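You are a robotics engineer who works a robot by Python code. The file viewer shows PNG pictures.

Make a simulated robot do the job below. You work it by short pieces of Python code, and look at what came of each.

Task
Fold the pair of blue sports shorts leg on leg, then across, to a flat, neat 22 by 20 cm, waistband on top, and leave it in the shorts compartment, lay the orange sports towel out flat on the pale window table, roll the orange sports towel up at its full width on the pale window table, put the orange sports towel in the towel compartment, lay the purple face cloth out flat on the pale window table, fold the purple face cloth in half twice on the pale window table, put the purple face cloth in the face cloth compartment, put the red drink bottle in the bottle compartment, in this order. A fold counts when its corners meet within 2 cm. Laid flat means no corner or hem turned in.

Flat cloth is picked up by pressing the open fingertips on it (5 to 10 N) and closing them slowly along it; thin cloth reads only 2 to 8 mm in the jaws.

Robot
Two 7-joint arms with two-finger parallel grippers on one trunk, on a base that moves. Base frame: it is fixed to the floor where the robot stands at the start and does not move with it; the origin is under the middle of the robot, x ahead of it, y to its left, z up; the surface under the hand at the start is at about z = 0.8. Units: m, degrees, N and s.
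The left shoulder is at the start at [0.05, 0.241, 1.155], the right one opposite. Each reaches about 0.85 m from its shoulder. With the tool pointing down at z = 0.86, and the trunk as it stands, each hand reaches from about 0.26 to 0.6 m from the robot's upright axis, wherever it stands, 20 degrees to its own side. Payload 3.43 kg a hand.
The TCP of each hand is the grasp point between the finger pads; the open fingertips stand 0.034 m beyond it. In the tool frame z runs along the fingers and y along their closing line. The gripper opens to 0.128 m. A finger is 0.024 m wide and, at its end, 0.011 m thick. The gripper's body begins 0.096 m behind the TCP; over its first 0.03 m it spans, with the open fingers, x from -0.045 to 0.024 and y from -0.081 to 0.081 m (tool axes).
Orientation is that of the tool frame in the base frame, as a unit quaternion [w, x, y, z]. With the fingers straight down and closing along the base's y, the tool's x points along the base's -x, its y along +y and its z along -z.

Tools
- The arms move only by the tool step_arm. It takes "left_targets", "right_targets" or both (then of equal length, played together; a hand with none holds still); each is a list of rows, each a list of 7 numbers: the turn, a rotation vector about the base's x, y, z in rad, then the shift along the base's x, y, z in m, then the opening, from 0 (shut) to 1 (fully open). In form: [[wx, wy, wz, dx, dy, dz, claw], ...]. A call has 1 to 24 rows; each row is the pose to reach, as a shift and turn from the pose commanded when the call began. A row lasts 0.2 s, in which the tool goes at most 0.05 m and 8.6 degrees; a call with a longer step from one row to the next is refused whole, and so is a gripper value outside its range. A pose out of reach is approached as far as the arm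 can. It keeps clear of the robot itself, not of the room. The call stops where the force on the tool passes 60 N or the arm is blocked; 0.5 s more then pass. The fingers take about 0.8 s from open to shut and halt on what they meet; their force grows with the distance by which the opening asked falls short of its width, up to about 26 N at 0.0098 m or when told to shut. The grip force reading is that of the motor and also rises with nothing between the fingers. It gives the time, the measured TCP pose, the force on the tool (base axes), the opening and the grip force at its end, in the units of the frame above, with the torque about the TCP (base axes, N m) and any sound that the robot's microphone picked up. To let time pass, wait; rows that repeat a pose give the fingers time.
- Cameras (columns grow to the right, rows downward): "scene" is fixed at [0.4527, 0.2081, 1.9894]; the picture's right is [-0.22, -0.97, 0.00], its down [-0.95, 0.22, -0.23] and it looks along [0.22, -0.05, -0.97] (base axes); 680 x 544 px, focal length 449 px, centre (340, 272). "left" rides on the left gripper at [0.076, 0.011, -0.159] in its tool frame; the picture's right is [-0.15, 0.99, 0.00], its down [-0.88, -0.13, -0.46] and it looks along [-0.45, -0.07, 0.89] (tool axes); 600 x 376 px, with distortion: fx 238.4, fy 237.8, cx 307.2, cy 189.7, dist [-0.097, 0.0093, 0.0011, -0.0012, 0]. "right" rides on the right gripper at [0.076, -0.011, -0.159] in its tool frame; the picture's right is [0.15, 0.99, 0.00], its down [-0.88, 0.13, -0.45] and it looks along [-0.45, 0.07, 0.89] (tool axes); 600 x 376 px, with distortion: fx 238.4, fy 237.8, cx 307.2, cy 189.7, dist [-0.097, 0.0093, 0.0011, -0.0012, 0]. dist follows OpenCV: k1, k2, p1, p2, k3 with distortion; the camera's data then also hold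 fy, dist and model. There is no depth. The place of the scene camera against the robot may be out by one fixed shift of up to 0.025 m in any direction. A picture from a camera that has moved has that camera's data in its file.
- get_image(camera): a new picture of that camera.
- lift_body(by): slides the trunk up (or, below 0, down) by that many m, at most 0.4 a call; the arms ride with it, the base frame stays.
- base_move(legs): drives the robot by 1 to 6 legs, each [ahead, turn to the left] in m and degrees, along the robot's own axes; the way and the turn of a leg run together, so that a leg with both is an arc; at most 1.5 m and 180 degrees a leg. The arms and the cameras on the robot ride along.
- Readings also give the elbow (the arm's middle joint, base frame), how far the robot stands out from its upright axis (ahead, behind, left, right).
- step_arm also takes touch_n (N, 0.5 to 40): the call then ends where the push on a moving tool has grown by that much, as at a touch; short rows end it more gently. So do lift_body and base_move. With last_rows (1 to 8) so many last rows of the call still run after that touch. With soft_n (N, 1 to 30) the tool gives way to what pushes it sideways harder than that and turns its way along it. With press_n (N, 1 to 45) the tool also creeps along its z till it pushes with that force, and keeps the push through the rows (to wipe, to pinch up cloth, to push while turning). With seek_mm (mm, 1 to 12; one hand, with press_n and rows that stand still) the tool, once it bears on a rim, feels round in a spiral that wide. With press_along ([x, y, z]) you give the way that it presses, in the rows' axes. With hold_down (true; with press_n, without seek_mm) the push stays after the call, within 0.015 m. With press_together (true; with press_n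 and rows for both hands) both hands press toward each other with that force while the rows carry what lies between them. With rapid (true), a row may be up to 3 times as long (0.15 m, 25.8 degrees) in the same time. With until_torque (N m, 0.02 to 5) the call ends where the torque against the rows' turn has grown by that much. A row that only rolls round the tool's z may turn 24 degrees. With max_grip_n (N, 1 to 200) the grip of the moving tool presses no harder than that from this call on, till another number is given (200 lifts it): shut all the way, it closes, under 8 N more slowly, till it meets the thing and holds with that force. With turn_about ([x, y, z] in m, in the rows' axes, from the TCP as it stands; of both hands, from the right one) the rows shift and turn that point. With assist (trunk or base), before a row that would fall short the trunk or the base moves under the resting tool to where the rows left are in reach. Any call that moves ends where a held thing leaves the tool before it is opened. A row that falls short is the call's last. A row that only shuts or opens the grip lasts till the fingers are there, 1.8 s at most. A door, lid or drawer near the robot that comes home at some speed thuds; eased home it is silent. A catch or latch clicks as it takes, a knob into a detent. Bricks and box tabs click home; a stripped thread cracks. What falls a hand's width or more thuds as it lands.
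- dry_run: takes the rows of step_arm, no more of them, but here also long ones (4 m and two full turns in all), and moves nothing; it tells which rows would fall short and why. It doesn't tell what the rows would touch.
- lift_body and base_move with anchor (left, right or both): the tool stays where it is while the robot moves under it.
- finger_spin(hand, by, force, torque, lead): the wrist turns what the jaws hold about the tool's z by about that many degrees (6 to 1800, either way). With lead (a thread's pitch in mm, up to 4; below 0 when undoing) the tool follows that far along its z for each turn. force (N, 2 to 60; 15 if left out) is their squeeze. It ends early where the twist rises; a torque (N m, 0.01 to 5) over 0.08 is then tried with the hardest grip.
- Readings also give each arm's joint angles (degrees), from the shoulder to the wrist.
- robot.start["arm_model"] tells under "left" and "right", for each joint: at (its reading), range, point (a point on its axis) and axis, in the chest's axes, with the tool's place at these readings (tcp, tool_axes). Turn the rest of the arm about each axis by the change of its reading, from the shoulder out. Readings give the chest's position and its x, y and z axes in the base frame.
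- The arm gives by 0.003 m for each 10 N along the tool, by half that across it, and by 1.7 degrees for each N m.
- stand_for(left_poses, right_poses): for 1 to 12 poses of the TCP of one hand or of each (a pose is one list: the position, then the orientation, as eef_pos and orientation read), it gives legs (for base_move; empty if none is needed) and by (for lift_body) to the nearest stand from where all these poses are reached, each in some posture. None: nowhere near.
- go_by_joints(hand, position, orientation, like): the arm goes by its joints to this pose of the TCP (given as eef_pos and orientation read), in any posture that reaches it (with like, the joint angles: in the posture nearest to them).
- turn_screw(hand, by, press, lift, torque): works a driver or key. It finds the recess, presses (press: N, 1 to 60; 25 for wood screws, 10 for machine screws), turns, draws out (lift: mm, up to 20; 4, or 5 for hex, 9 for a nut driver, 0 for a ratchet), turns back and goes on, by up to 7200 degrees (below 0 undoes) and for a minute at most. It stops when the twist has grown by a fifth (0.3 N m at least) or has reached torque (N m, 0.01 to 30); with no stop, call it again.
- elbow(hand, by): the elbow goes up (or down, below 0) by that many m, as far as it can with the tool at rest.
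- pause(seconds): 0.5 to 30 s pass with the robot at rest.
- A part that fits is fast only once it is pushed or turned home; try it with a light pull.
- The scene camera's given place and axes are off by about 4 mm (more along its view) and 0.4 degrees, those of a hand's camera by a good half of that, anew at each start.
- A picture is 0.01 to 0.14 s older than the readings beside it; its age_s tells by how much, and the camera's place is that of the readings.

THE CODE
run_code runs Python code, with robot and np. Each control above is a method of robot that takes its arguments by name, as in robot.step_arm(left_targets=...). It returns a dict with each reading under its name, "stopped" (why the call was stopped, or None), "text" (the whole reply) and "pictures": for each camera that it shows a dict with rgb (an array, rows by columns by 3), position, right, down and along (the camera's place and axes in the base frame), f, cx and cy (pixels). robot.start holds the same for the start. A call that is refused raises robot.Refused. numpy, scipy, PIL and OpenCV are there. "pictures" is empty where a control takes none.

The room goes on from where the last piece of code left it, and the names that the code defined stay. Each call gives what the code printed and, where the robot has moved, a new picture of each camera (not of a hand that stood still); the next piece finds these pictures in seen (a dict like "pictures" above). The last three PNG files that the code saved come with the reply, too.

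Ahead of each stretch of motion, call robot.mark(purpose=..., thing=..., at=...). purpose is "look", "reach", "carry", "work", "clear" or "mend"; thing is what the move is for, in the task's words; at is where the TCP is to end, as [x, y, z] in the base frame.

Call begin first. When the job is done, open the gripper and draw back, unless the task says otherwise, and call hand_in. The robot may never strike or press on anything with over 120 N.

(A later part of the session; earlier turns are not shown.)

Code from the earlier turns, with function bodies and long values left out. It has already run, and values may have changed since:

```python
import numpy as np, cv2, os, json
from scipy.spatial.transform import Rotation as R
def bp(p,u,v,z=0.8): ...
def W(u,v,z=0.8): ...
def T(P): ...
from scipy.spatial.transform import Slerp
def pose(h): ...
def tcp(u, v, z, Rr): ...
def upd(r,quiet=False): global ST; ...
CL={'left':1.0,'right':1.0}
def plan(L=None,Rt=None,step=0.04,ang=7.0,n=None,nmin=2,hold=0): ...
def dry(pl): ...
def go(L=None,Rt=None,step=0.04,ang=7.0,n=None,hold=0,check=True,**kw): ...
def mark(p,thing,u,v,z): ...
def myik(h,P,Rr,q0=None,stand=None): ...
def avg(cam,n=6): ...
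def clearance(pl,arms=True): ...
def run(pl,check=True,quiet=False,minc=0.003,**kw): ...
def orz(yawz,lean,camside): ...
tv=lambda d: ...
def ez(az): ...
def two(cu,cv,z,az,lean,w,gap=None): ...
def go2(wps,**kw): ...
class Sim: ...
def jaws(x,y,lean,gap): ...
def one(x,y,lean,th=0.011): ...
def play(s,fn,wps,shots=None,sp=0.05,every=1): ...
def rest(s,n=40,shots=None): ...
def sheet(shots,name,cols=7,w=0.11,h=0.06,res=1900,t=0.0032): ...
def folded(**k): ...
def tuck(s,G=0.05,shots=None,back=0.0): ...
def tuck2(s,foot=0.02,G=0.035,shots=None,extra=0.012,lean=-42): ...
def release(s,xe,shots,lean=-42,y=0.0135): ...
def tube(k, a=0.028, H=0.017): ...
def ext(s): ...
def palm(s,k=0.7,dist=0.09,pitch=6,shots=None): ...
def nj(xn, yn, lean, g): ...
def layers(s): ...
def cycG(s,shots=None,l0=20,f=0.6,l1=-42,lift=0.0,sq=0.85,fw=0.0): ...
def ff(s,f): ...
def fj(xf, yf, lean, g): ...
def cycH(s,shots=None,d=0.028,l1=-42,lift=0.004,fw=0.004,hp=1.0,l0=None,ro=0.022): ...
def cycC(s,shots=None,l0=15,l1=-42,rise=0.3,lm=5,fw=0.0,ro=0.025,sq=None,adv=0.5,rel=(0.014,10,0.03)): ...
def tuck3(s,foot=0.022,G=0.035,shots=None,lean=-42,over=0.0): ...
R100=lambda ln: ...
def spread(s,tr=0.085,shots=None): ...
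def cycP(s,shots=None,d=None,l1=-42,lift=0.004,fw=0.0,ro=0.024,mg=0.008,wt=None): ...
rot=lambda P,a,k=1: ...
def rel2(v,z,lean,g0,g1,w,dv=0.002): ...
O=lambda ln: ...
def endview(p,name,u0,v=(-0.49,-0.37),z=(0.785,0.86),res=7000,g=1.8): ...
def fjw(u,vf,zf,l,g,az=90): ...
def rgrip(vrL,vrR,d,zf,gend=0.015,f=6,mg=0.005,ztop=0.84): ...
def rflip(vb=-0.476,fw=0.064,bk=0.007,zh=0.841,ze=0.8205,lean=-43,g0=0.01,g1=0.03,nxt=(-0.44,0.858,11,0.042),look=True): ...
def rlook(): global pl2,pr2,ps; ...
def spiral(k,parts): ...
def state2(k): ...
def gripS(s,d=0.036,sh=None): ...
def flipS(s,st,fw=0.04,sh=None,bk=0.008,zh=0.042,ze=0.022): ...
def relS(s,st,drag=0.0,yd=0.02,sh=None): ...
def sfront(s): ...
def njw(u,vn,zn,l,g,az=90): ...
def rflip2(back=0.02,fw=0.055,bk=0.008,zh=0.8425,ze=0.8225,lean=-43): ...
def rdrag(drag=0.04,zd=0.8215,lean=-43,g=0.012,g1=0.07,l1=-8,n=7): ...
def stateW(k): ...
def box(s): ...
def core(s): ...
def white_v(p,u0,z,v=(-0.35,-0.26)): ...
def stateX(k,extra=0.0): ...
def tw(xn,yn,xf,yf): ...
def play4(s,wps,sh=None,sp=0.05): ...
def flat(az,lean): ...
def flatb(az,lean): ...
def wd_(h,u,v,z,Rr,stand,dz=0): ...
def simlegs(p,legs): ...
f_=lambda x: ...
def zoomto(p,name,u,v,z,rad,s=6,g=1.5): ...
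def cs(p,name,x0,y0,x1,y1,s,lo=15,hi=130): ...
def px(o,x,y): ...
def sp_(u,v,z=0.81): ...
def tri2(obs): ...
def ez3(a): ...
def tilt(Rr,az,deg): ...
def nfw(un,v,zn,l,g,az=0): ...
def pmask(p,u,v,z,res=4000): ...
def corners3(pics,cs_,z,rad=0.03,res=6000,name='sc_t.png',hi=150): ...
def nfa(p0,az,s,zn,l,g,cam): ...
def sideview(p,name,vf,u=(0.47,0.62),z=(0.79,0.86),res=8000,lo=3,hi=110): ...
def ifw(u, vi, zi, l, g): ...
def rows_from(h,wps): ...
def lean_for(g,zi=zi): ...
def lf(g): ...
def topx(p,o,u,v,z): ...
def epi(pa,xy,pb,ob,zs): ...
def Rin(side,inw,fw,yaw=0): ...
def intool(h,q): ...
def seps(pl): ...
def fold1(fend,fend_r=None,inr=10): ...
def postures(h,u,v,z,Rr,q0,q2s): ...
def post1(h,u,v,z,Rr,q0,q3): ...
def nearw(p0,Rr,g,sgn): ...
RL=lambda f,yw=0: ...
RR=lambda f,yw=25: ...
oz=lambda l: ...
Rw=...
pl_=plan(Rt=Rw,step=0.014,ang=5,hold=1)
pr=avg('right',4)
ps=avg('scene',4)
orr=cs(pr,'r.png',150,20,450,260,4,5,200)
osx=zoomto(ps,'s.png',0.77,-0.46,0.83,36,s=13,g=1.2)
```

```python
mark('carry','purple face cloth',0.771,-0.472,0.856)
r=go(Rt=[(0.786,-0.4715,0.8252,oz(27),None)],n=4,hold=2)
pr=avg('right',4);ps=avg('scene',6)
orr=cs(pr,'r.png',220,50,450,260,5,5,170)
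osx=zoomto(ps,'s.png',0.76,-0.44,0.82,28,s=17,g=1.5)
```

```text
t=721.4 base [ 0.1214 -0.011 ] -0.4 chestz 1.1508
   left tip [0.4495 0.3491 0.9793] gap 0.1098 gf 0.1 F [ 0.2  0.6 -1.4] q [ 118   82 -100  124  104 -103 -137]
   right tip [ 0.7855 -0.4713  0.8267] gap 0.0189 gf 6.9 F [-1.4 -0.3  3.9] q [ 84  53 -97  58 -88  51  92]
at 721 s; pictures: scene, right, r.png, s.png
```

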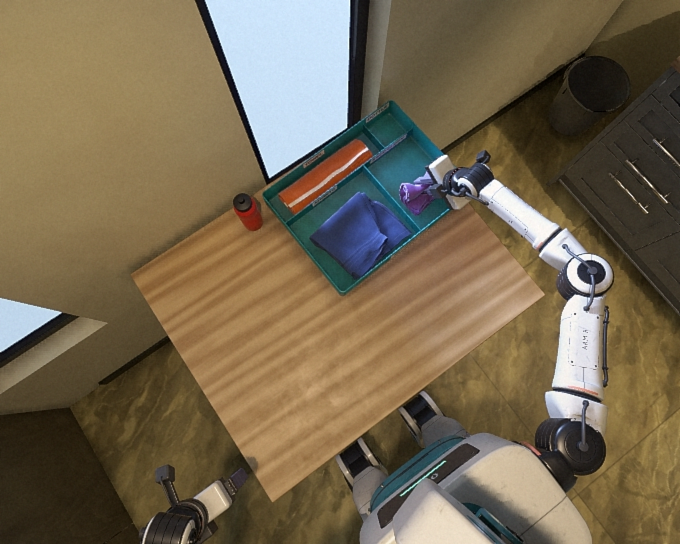

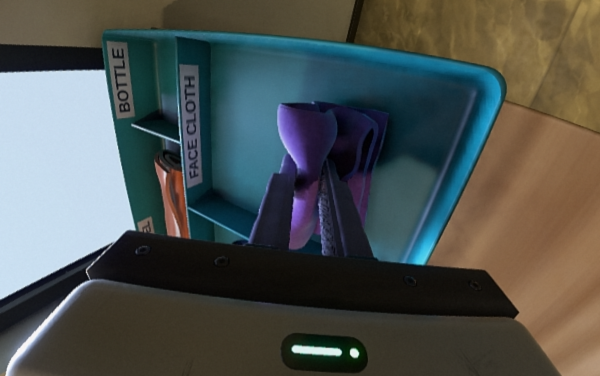

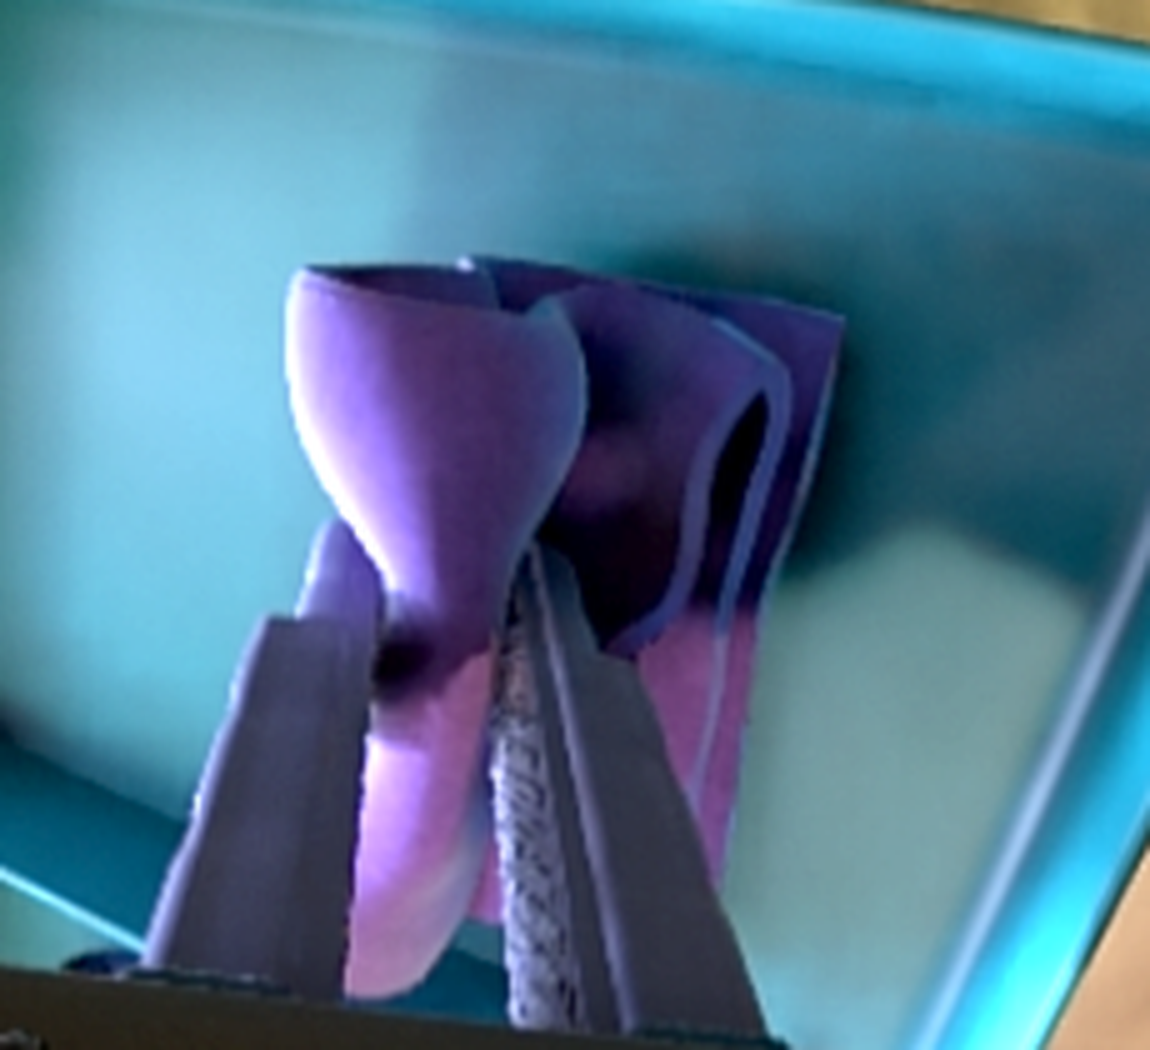

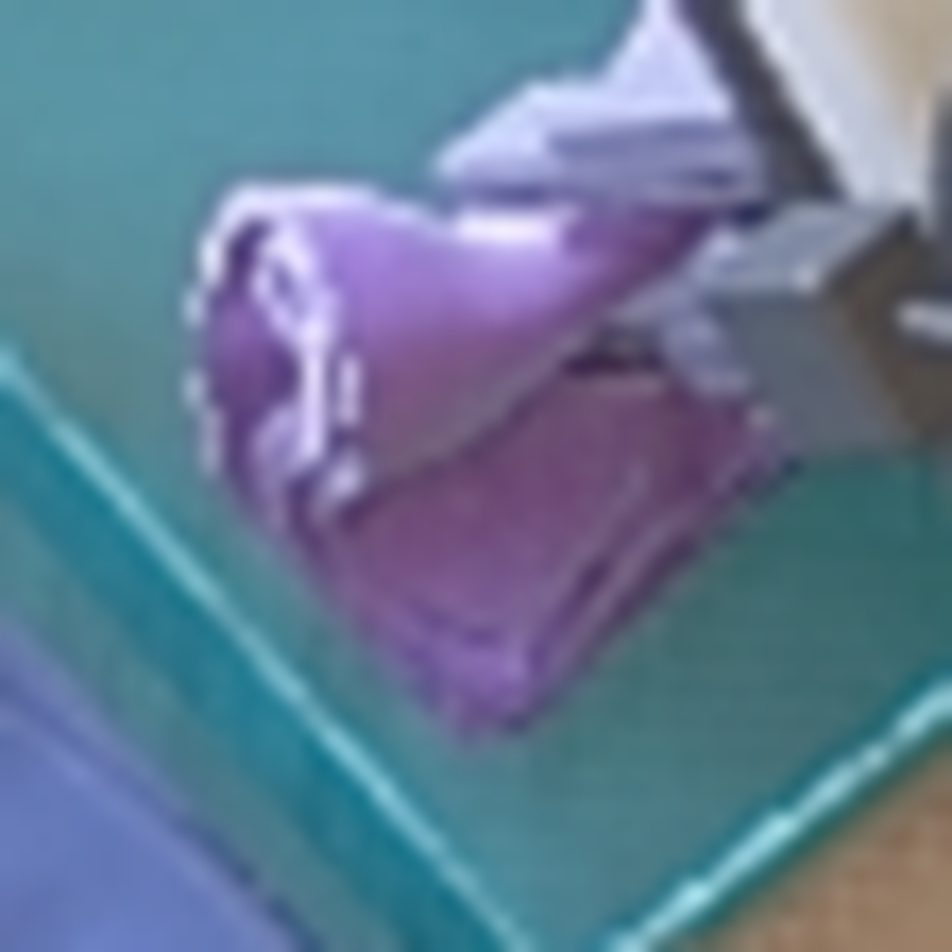

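```python
Rr=oz(27);y=Rr.apply([0,1,0]);y=y*np.sign(T(y)[0]);print(np.round(T(y),3))
gs=[0.022,0.028,0.036,0.046,0.058,0.07,0.08,0.088,0.088,0.088]
sh=[0.019]+gs[:-1]
rows=[[0,0,0]+[float(x) for x in y*((0.5*(s+g) if i>1 else s)-0.019)/2]+[g/0.128] for i,(g,s) in enumerate(zip(gs,sh))]
print(np.round(np.array(rows)[:,3:],4))
mark('clear','purple face cloth',0.801,-0.470,0.872)
CL['right']=gs[-1]/0.128
r=upd(robot.step_arm(right_targets=rows))
pr=avg('right',4);ps=avg('scene',6)
orr=cs(pr,'r.png',200,50,470,260,4,5,170)
osx=zoomto(ps,'s.png',0.79,-0.46,0.82,36,s=13,g=1.5)
```

```text
[0.89  0.051 0.454]
[[0.     0.     0.     0.1719]
 [0.0012 0.0006 0.0007 0.2188]
 [0.0052 0.0025 0.003  0.2812]
 [0.0088 0.0043 0.005  0.3594]
 [0.0132 0.0064 0.0075 0.4531]
 [0.018  0.0088 0.0102 0.5469]
 [0.0224 0.0109 0.0127 0.625 ]
 [0.026  0.0126 0.0148 0.6875]
 [0.0277 0.0134 0.0157 0.6875]
 [0.0277 0.0134 0.0157 0.6875]]
t=723.6 base [ 0.1214 -0.011 ] -0.4 chestz 1.1508
   left tip [0.4494 0.349  0.9795] gap 0.1098 gf 0.1 F [ 0.1  0.3 -1.3] q [ 118   82 -100  124  104 -103 -137]
   right tip [ 0.8155 -0.4696  0.842 ] gap 0.0876 gf 0.0 F [-2.8  1.   2.2] q [ 85  45 -95  46 -84  54  86]
at 724 s; pictures: scene, right, r.png, s.png
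```

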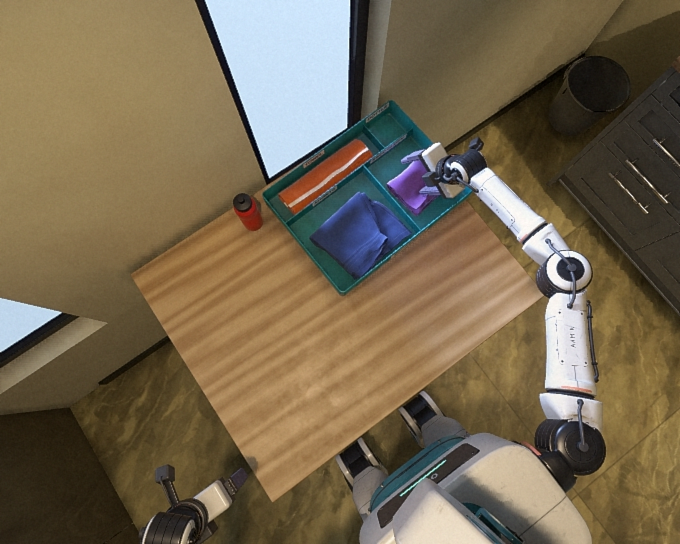

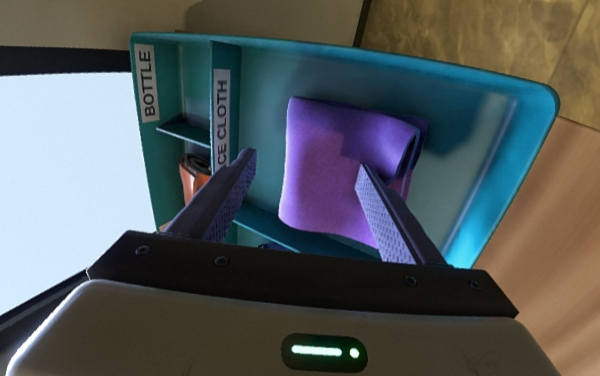

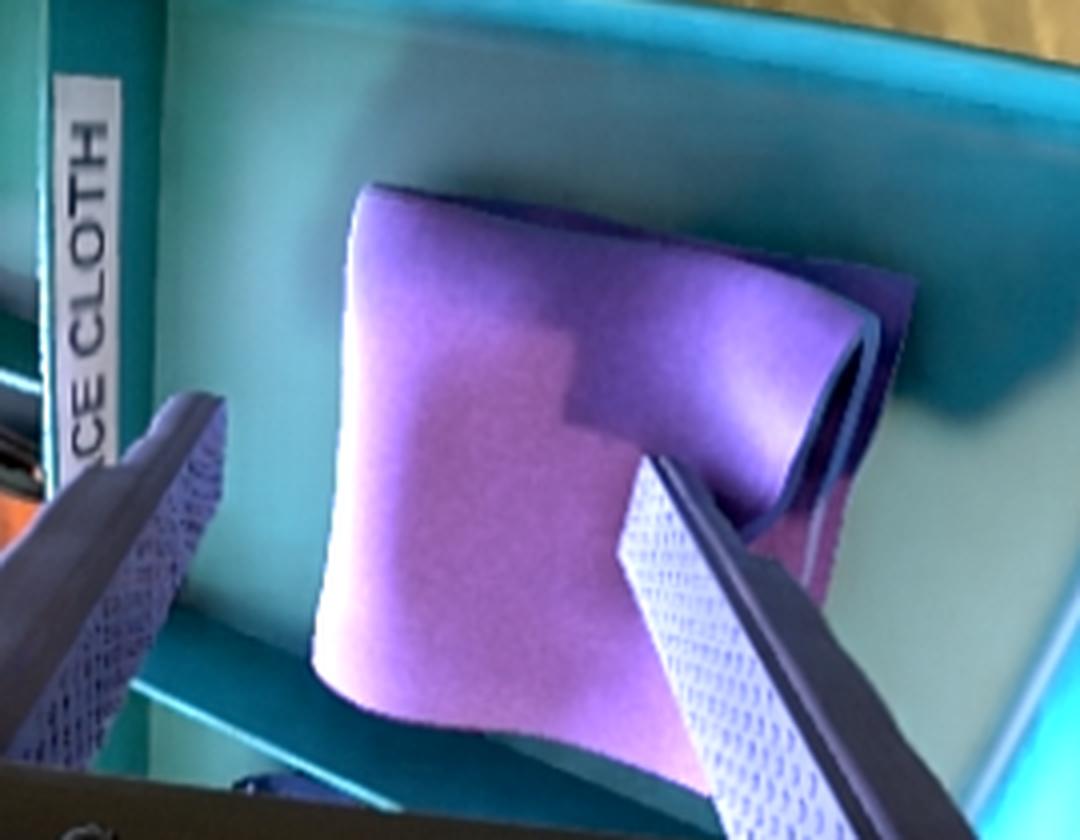

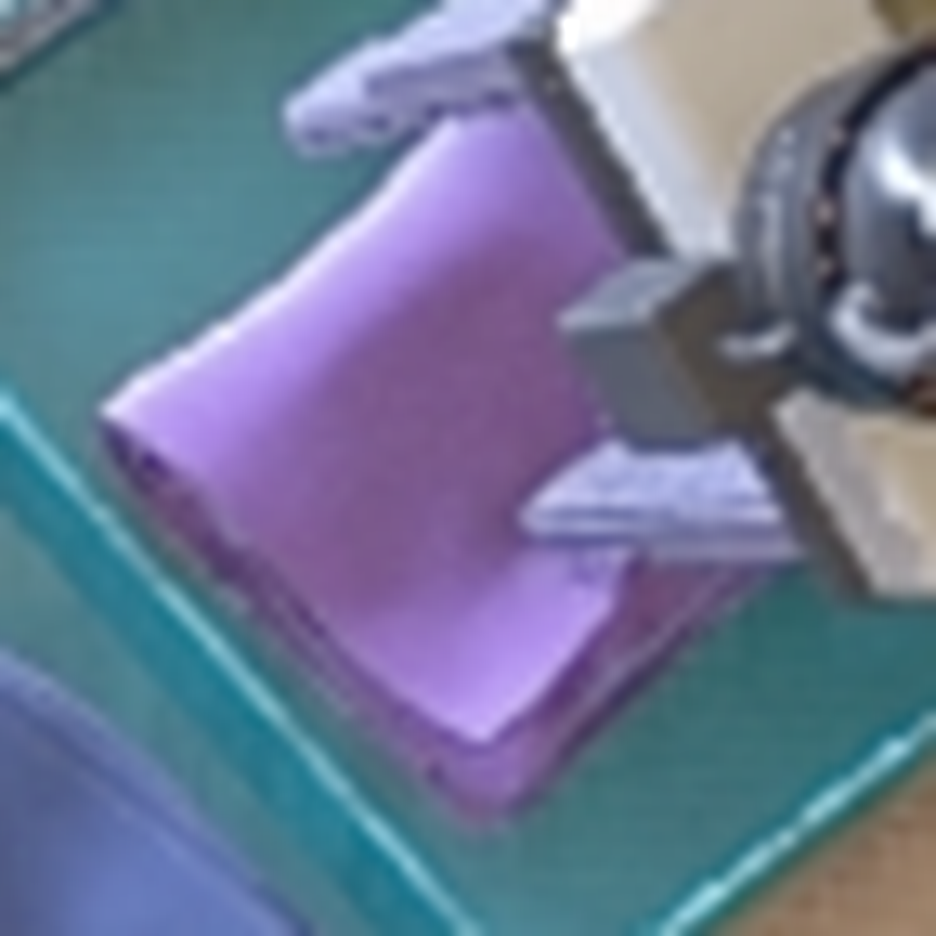

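```python
mark('clear','purple face cloth',0.752,-0.455,0.94)
r=go(Rt=[(0.813,-0.4695,0.862,oz(25),None),(0.757,-0.455,0.908,oz(8),None)],step=0.025,ang=5,hold=1)
pr=avg('right',6);ps=avg('scene',8)
orr=cs(pr,'r.png',200,60,400,240,6,5,170)
osx=zoomto(ps,'s.png',0.78,-0.45,0.82,32,s=15,g=1.5)
```

```text
t=725.3 base [ 0.1214 -0.011 ] -0.4 chestz 1.1508
   left tip [0.4497 0.3489 0.9794] gap 0.1098 gf 0.1 F [-0.2  0.4 -1.5] q [ 118   82 -100  124  104 -103 -137]
   right tip [ 0.7585 -0.4556  0.9063] gap 0.0879 gf 0.1 F [-0.   0.8  0.8] q [ 95  39 -97  38 -84  82  85]
at 725 s; pictures: scene, right, r.png, s.png
```

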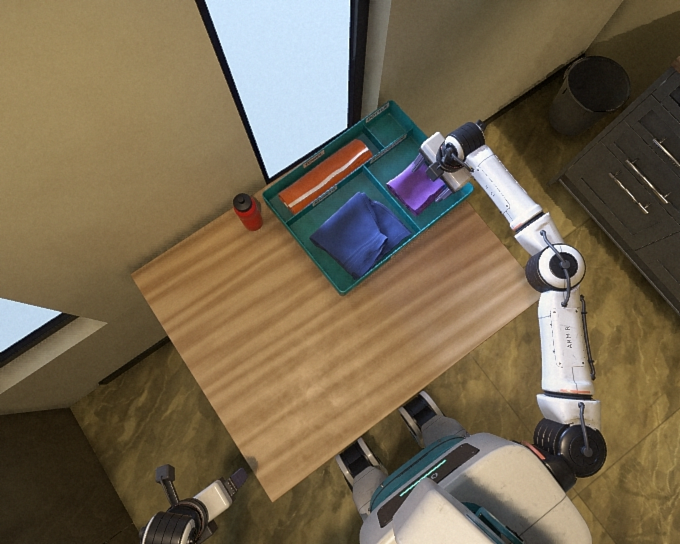

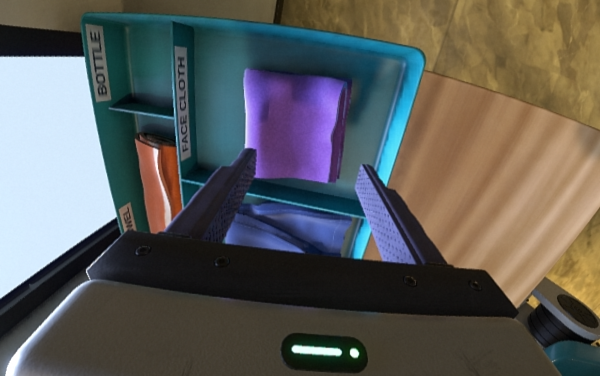

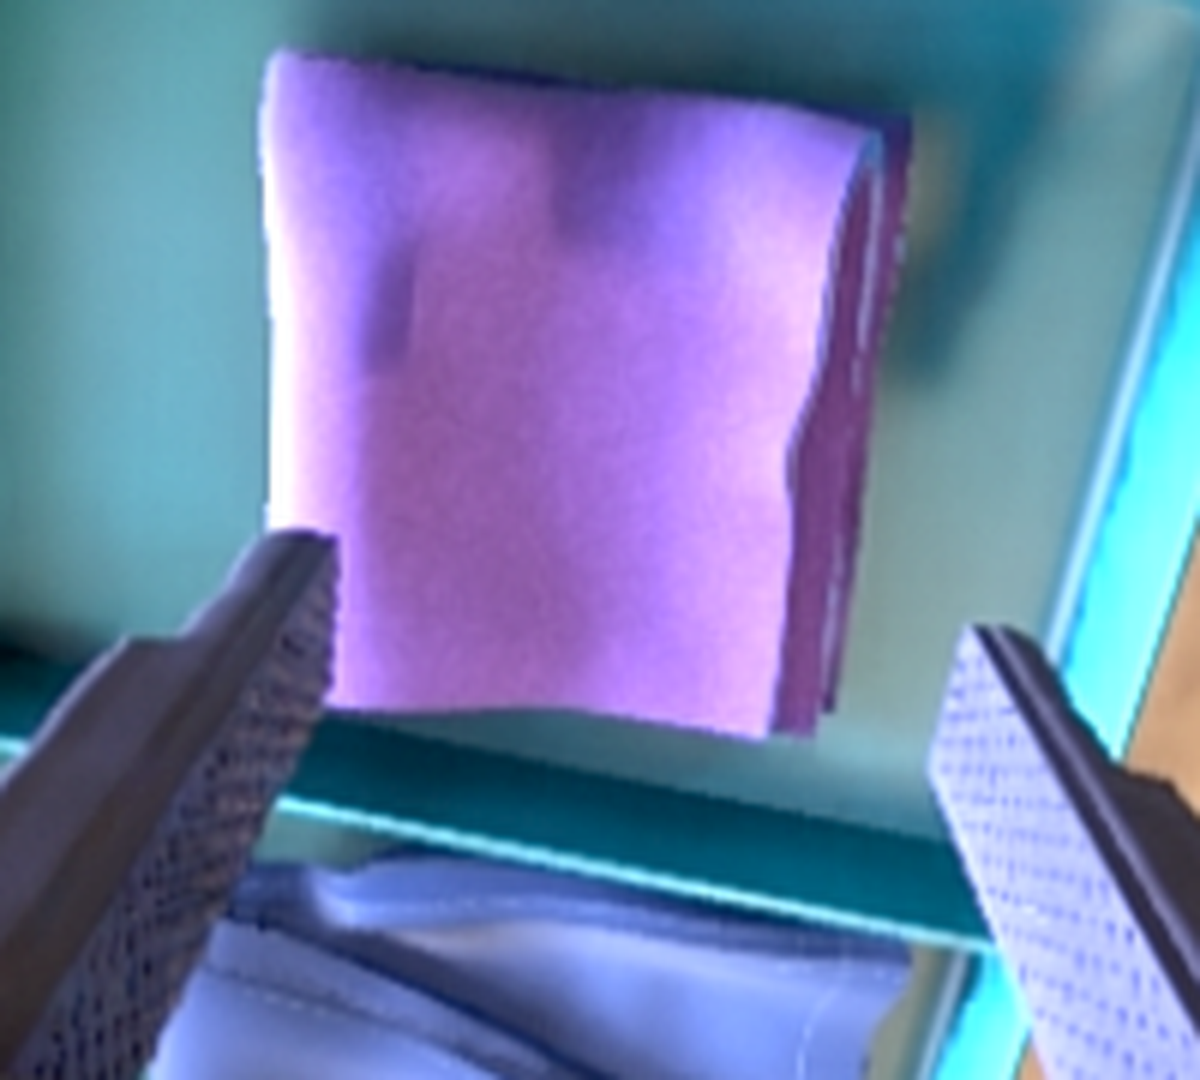

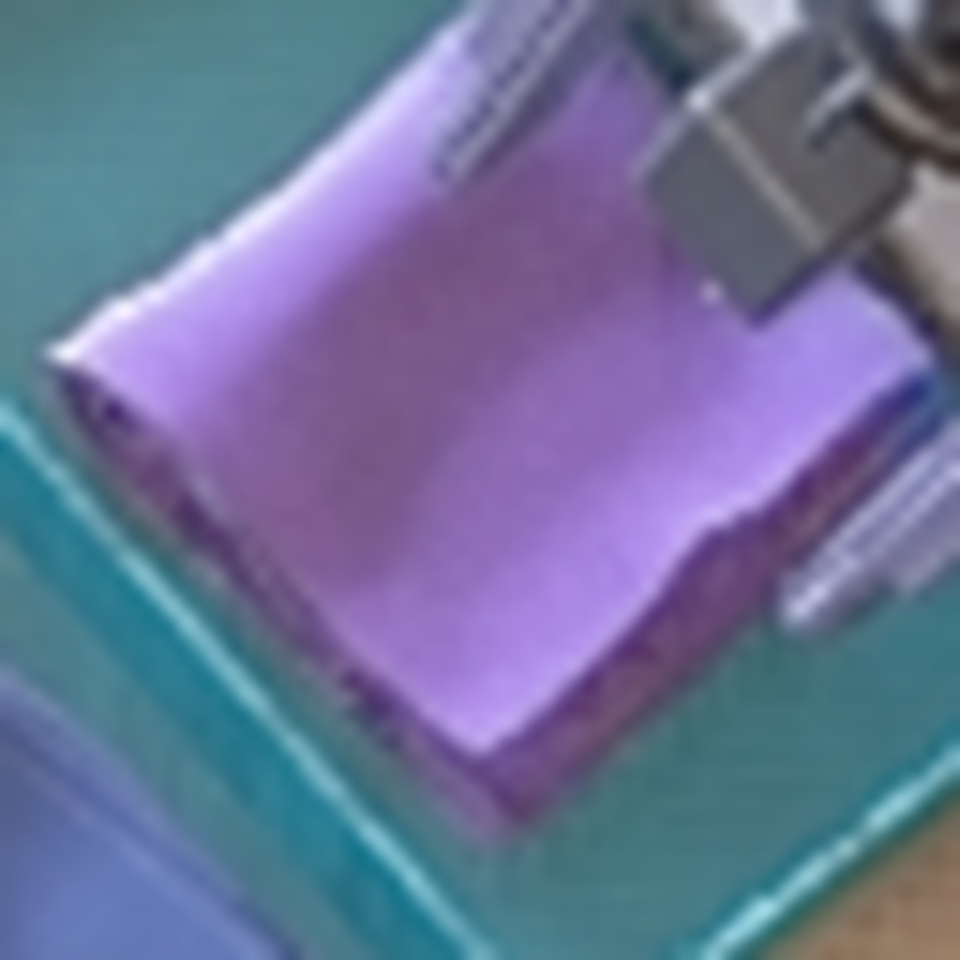

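```python
o1=cs(pr,'r.png',315,160,350,195,28,10,150)
o2=zoomto(ps,'s.png',0.735,-0.412,0.818,12,s=40,g=1.9)
print(o1,o2)
for nm,a in (('L4',(768,738)),('L3',(811,736)),('L2',(833,712))):
    print(nm)
    for z in (0.806,0.812,0.818,0.824,0.83,0.836,0.842):
        q=T(bp(pr,*px(orr,*a),z))
        print('  z',z,np.round(q,4),np.round(topx(ps,o2,q[0]+0.002,q[1]+0.002,z)))
```

```text
(315, 160, 28) (402, 200, 40)
L4
  z 0.806 [ 0.733  -0.4013  0.806 ] [337. 694.]
  z 0.812 [ 0.7333 -0.404   0.812 ] [378. 640.]
  z 0.818 [ 0.7336 -0.4067  0.818 ] [420. 585.]
  z 0.824 [ 0.7338 -0.4093  0.824 ] [462. 530.]
  z 0.83 [ 0.7341 -0.412   0.83  ] [504. 474.]
  z 0.836 [ 0.7344 -0.4147  0.836 ] [547. 418.]
  z 0.842 [ 0.7347 -0.4173  0.842 ] [590. 361.]
L3
  z 0.806 [ 0.7239 -0.4044  0.806 ] [452. 771.]
  z 0.812 [ 0.7243 -0.407   0.812 ] [491. 715.]
  z 0.818 [ 0.7248 -0.4096  0.818 ] [531. 659.]
  z 0.824 [ 0.7253 -0.4122  0.824 ] [571. 602.]
  z 0.83 [ 0.7257 -0.4148  0.83  ] [611. 545.]
  z 0.836 [ 0.7262 -0.4174  0.836 ] [652. 488.]
  z 0.842 [ 0.7267 -0.42    0.842 ] [693. 430.]
L2
  z 0.806 [ 0.7207 -0.4113  0.806 ] [558. 751.]
  z 0.812 [ 0.7212 -0.4137  0.812 ] [596. 696.]
  z 0.818 [ 0.7218 -0.4162  0.818 ] [634. 640.]
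  z 0.824 [ 0.7223 -0.4187  0.824 ] [672. 584.]
  z 0.83 [ 0.7228 -0.4211  0.83  ] [711. 527.]
  z 0.836 [ 0.7233 -0.4236  0.836 ] [750. 470.]
  z 0.842 [ 0.7239 -0.4261  0.842 ] [789. 412.]
at 725 s; pictures: r.png, s.png
```

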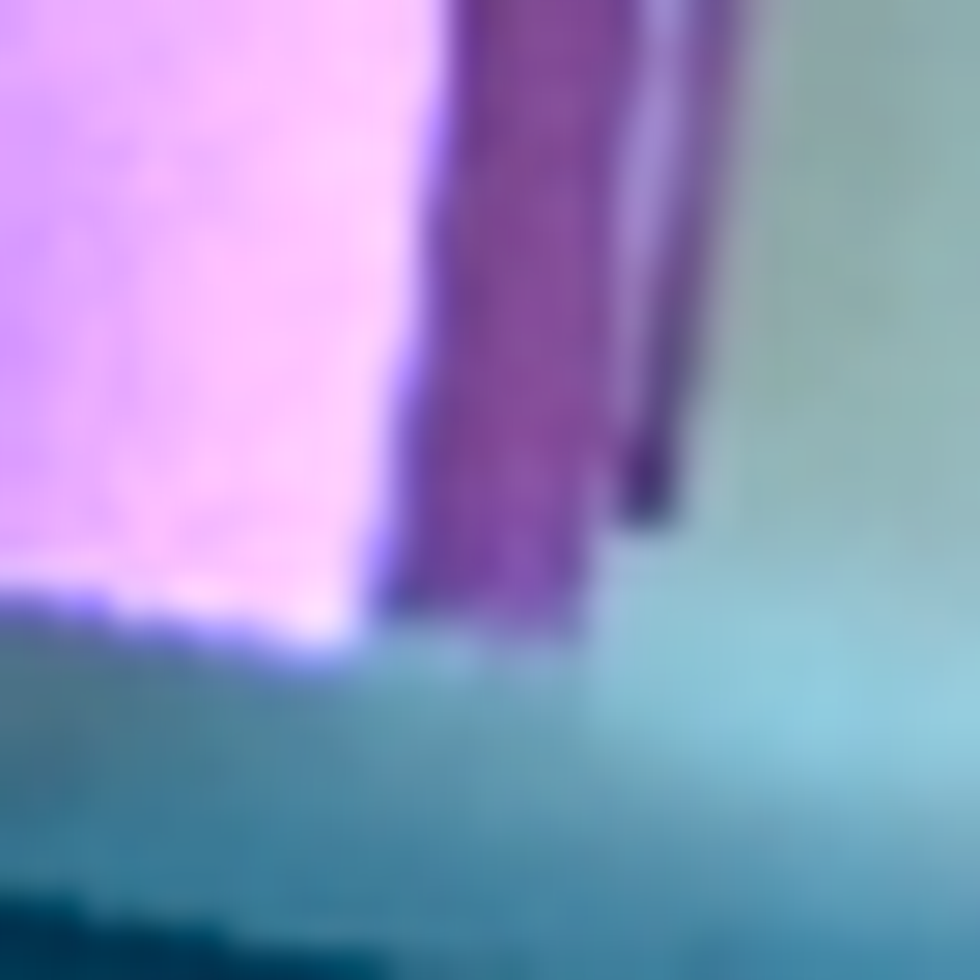

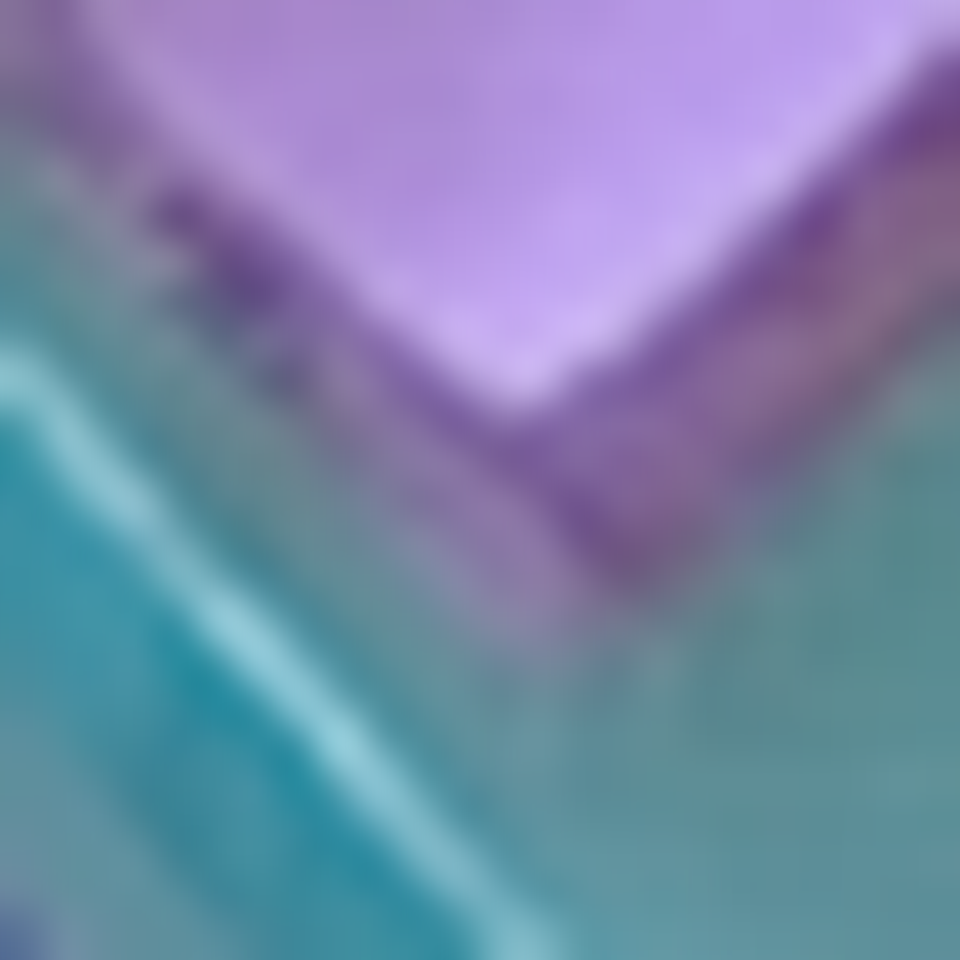

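```python
for nm,a in (('L4 corner',(768,738)),('L4 3/4',(785,600)),('L4 mid',(790,460)),('L4 1/4',(828,280)),('tube',(872,130))):
    print(nm,[np.round(T(bp(pr,*px(orr,*a),z)),4).tolist() for z in (0.83,0.836)])
for nm,a in (('nose right',(275,55)),('nose mid',(268,400))):
    print(nm,[np.round(T(bp(pr,*px(orr,*a),z)),4).tolist() for z in (0.818,0.824)])
Rp=flat(3.3,14);print(np.round(T(Rp.apply([0,0,1])),3),np.round(T(Rp.apply([1,0,0])),3))
Rw=[(0.748,-0.452,0.885,flat(-38,9)*R.identity(),0.066),(0.745,-0.452,0.85,Rp,0.054),(0.745,-0.452,0.8222,Rp,0.054)]
Rm=Slerp([0,1],R.concatenate([pose('right')[1],Rp]))(0.6)
Rw[0]=(0.75,-0.454,0.89,Rm,0.066)
pl_=plan(Rt=Rw,step=0.02,ang=8,hold=4)
print(len(pl_['right']),clearance(pl_),dry(pl_))
q=None
for P_,R_,c_ in pl_['right'][::2]:
    q,e,pts,d=myik('right',P_,R_,q);print(np.round(T(P_),3),np.round(q),np.round(e,4))
```

```text
L4 corner [[0.7341, -0.412, 0.83], [0.7344, -0.4147, 0.836]]
L4 3/4 [[0.7381, -0.4417, 0.83], [0.7383, -0.4438, 0.836]]
L4 mid [[0.744, -0.469, 0.83], [0.744, -0.4704, 0.836]]
L4 1/4 [[0.7454, -0.5025, 0.83], [0.7454, -0.5032, 0.836]]
tube [[0.7444, -0.5289, 0.83], [0.7444, -0.529, 0.836]]
nose right [[0.8563, -0.519, 0.818], [0.854, -0.5192, 0.824]]
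nose mid [[0.8505, -0.4532, 0.818], [0.8483, -0.4549, 0.824]]
[ 0.242  0.014 -0.97 ] [0.969 0.056 0.242]
17 (0.564, 0, (22, 36)) every row is in reach
[ 0.752 -0.455  0.94 ] [ 95.  40. -98.  42. -84.  81.  80.] 0.0
[ 0.749 -0.455  0.936] [ 95.  43. -98.  47. -85.  80.  67.] 0.0
[ 0.746 -0.454  0.93 ] [ 95.  45. -98.  51. -86.  78.  53.] 0.0
[ 0.743 -0.454  0.923] [ 94.  47. -98.  54. -87.  76.  39.] 0.0
[ 0.74  -0.453  0.911] [ 93.  49. -98.  57. -87.  74.  25.] 0.0
[ 0.737 -0.452  0.89 ] [ 90.  50. -97.  59. -88.  70.  10.] 0.0
[ 0.737 -0.452  0.855] [ 87.  49. -98.  58. -88.  66.   5.] 0.0
[ 0.737 -0.452  0.855] [ 87.  49. -98.  58. -88.  66.   5.] 0.0
[ 0.737 -0.452  0.855] [ 87.  49. -98.  58. -88.  66.   5.] 0.0
at 725 s; pictures: scene
```

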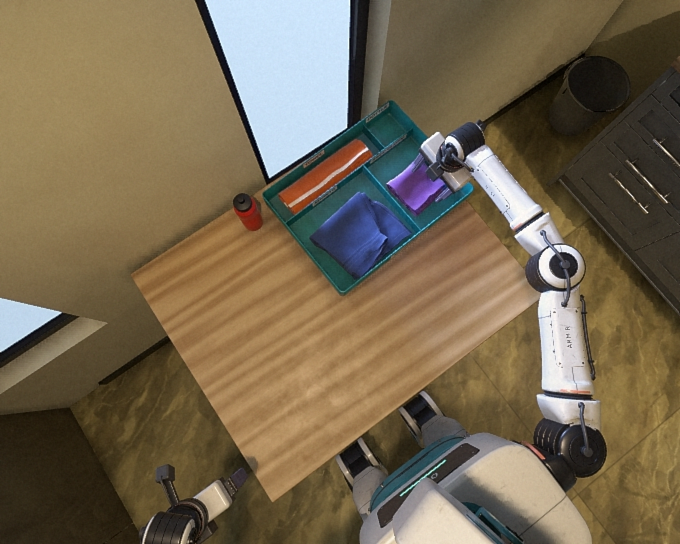

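```python
Rp=flat(7,14)
Rm=Slerp([0,1],R.concatenate([pose('right')[1],Rp]))(0.6)
pl_=plan(Rt=[(0.751,-0.454,0.89,Rm,0.066),(0.7475,-0.4525,0.853,Rp,0.054),(0.7475,-0.4525,0.838,Rp,0.054)],step=0.02,ang=8)
pl_['right']+=[(tcp(0.7475,-0.4525,z,Rp),Rp,0.054/0.128) for z in (0.830,0.825,0.8222,0.8222,0.8222,0.8222,0.8222,0.8222,0.8222)]
print(len(pl_['right']))
mark('work','purple face cloth',0.739,-0.4535,0.855)
r=run(pl_)
pr=avg('right',6);ps=avg('scene',8)
orr=cs(pr,'r.png',190,60,420,270,5,5,170)
osx=zoomto(ps,'s.png',0.78,-0.45,0.82,32,s=15,g=1.5)
```

```text
22
t=729.7 base [ 0.1214 -0.011 ] -0.4 chestz 1.1529
   left tip [0.4496 0.349  0.9794] gap 0.1098 gf 0.0 F [-1.1  0.7 -1.2] q [ 118   82 -100  124  104 -103 -137]
   right tip [ 0.7471 -0.4528  0.8226] gap 0.0537 gf 0.3 F [-0.9  1.1  2.5] q [ 86  49 -96  55 -86  66  -2]
at 730 s; pictures: scene, right, r.png, s.png
```

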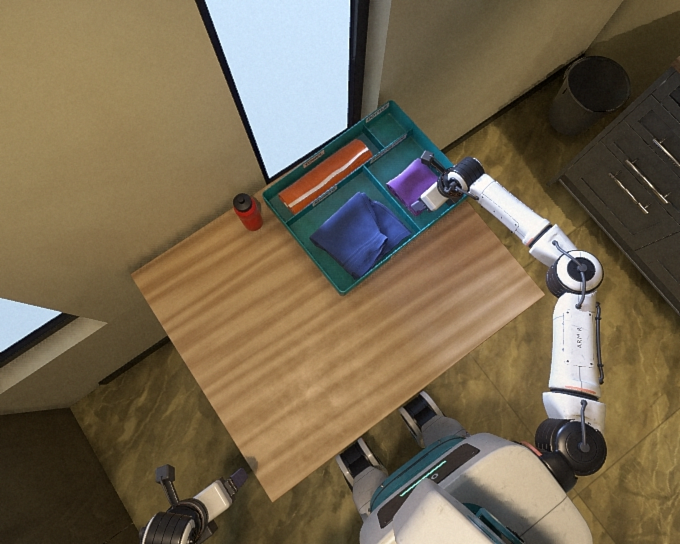

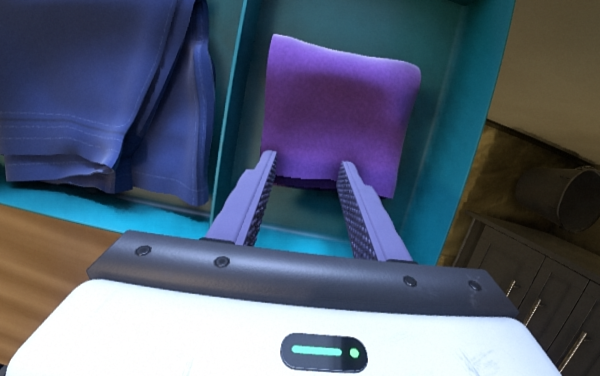

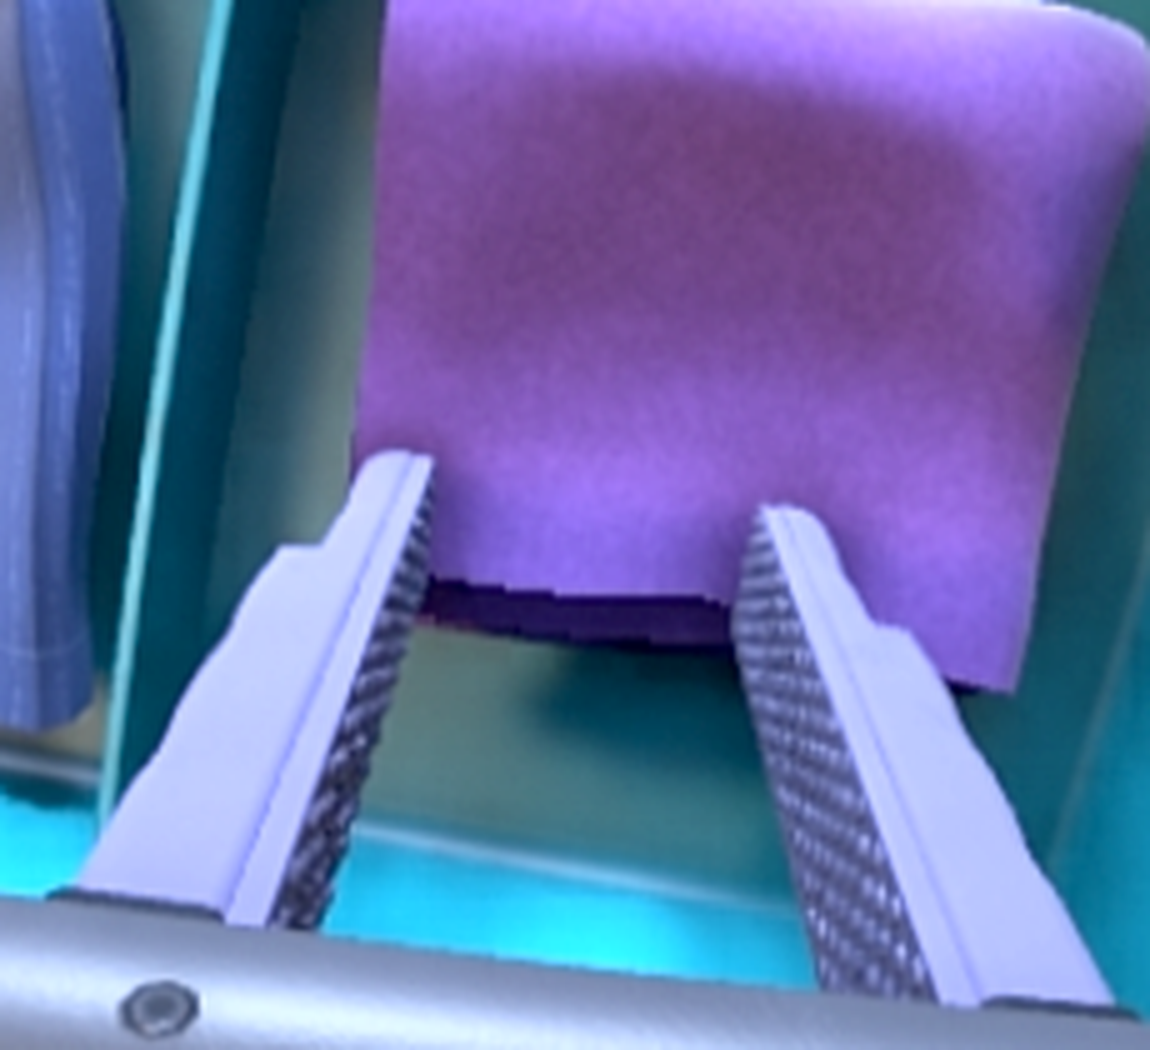

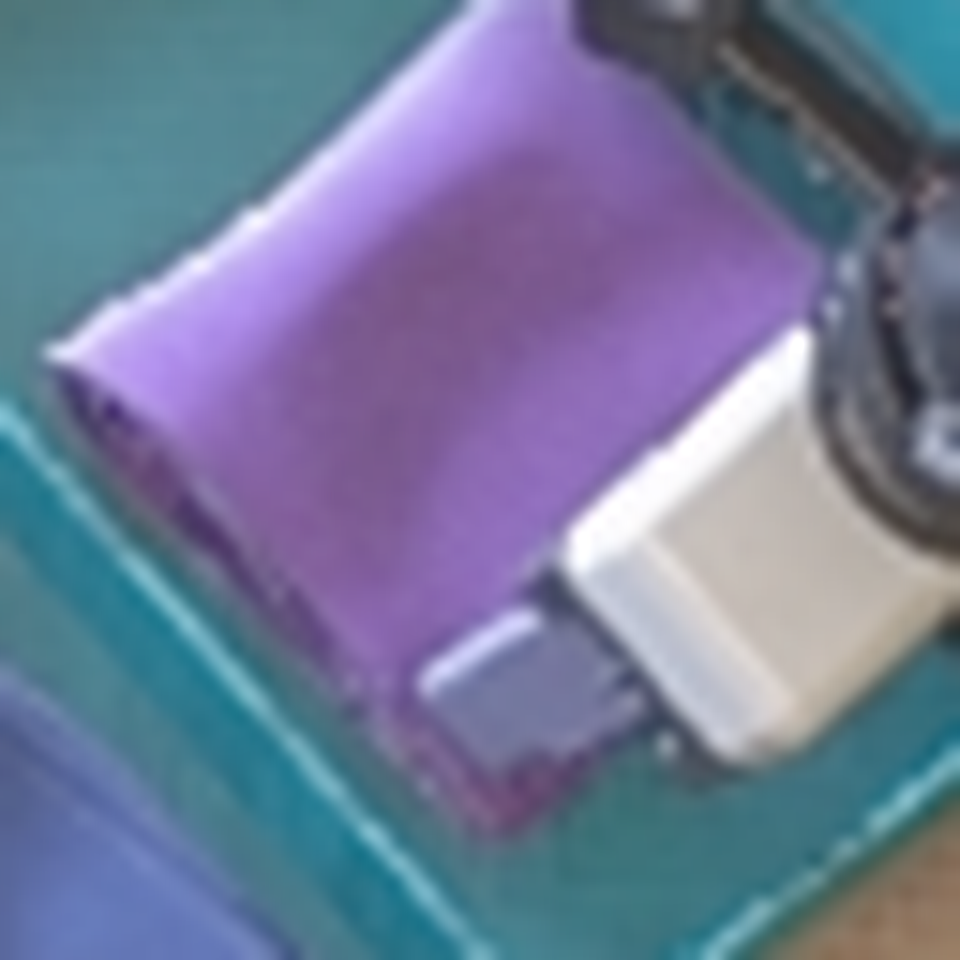

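```python
r=upd(robot.pause(seconds=2))
print(r['text'])
def qq(Rr):
    x=Rr.as_quat();return [float(x[3]),float(x[0]),float(x[1]),float(x[2])]
for lean in (65,75,85):
    poses=[[float(x) for x in W(0.978,-0.037,0.91)]+qq(flat(14,lean)),[float(x) for x in W(0.981,-0.502,0.914)]+qq(flat(-17,lean)),[float(x) for x in W(0.981,-0.502,1.0)]+qq(flat(-17,lean))]
    print(lean,robot.stand_for(right_poses=poses)['text'])
```

```text
t=731.7 base [ 0.1214 -0.011 ] -0.4 chestz 1.1529
   left tip [0.4496 0.3491 0.9794] gap 0.1098 gf 0.1 F [-1.1  0.7 -1.2] q [ 118   82 -100  124  104 -103 -137]
   right tip [ 0.7471 -0.4528  0.8226] gap 0.0537 gf 0.4 F [-0.9  1.   2.5] q [ 86  49 -96  55 -86  66  -2]
time: 731.7
left_eef_pos: [0.2811, 0.4952, 1.0134]
left_orientation: [0.002, 0.981, 0.195, -0.003]
left_force: [-1.3, 0.2, -1.2]
left_mean force: [-1.35, 0.21, -1.21]
left_moment: [-0.08, -0.27, 0.03]
left_finger_gap: 0.1098
left_gripper_force: 0.1
left_joint angles: [118.0, 82.2, -99.7, 124.2, 103.9, -102.9, -136.6]
left_elbow: [0.003, 0.582, 1.179]
right_eef_pos: [0.8566, -0.135, 0.8556]
right_orientation: [-0.032, 0.959, 0.254, 0.118]
right_force: [-1.2, 0.6, 2.5]
right_mean force: [-1.25, 0.67, 2.5]
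right_moment: [-0.1, -0.17, 0.03]
right_finger_gap: 0.0537
right_gripper_force: 0.4
right_joint angles: [85.6, 48.6, -96.5, 54.7, -86.2, 66.2, -1.5]
right_elbow: [0.537, -0.287, 1.134]
trunk travel left (down, up): [-0.324, 0.077]
robot x, y, heading: [0.1163, 0.0365, 22.2]
stands out: [0.68, 0.28, 0.61, 0.52]
chest position: [0.1128, 0.0369, 1.1529]
chest axes: [[0.9246, 0.3809, 0.0001], [-0.3809, 0.9246, -0.0001], [-0.0001, 0.0, 1.0]]
stops so far: 1
65 legs: [[0.0, -90.0], [0.15, 0.0], [0.0, 150.0]]
by: 0.0
75 legs: [[0.0, -90.0], [0.15, 0.0], [0.0, 150.0]]
by: 0.0
85 legs: [[0.0, -90.0], [0.075, 0.0], [0.0, 150.0]]
by: -0.2
at 732 s; pictures: scene
```

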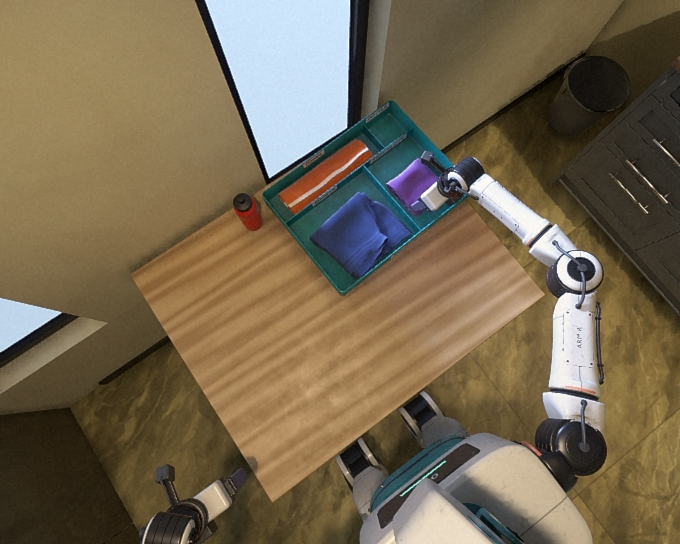

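```python
mark('clear','purple face cloth',0.71,-0.395,0.955)
r=go(Rt=[(0.7475,-0.4525,0.853,flat(7,16),0.054),(0.742,-0.435,0.90,flat(7,27),0.07),(0.735,-0.395,0.93,flat(7,40),0.09)],step=0.025,ang=6,hold=1)
pr=avg('right',6);ps=avg('scene',8)
orr=cs(pr,'r.png',270,80,430,240,7,5,170)
o2=zoomto(ps,'s.png',0.735,-0.412,0.818,12,s=40,g=1.9)
```

```text
t=733.5 base [ 0.1214 -0.011 ] -0.4 chestz 1.1529
   left tip [0.4496 0.3489 0.9794] gap 0.1098 gf 0.0 F [-0.9  0.6 -1.2] q [ 118   82 -100  124  104 -103 -137]
   right tip [ 0.7357 -0.3947  0.9299] gap 0.0903 gf 0.1 F [-0.2  0.5 -0.7] q [  91   70  -94   98 -107   50   28]
at 734 s; pictures: scene, right, r.png, s.png
```

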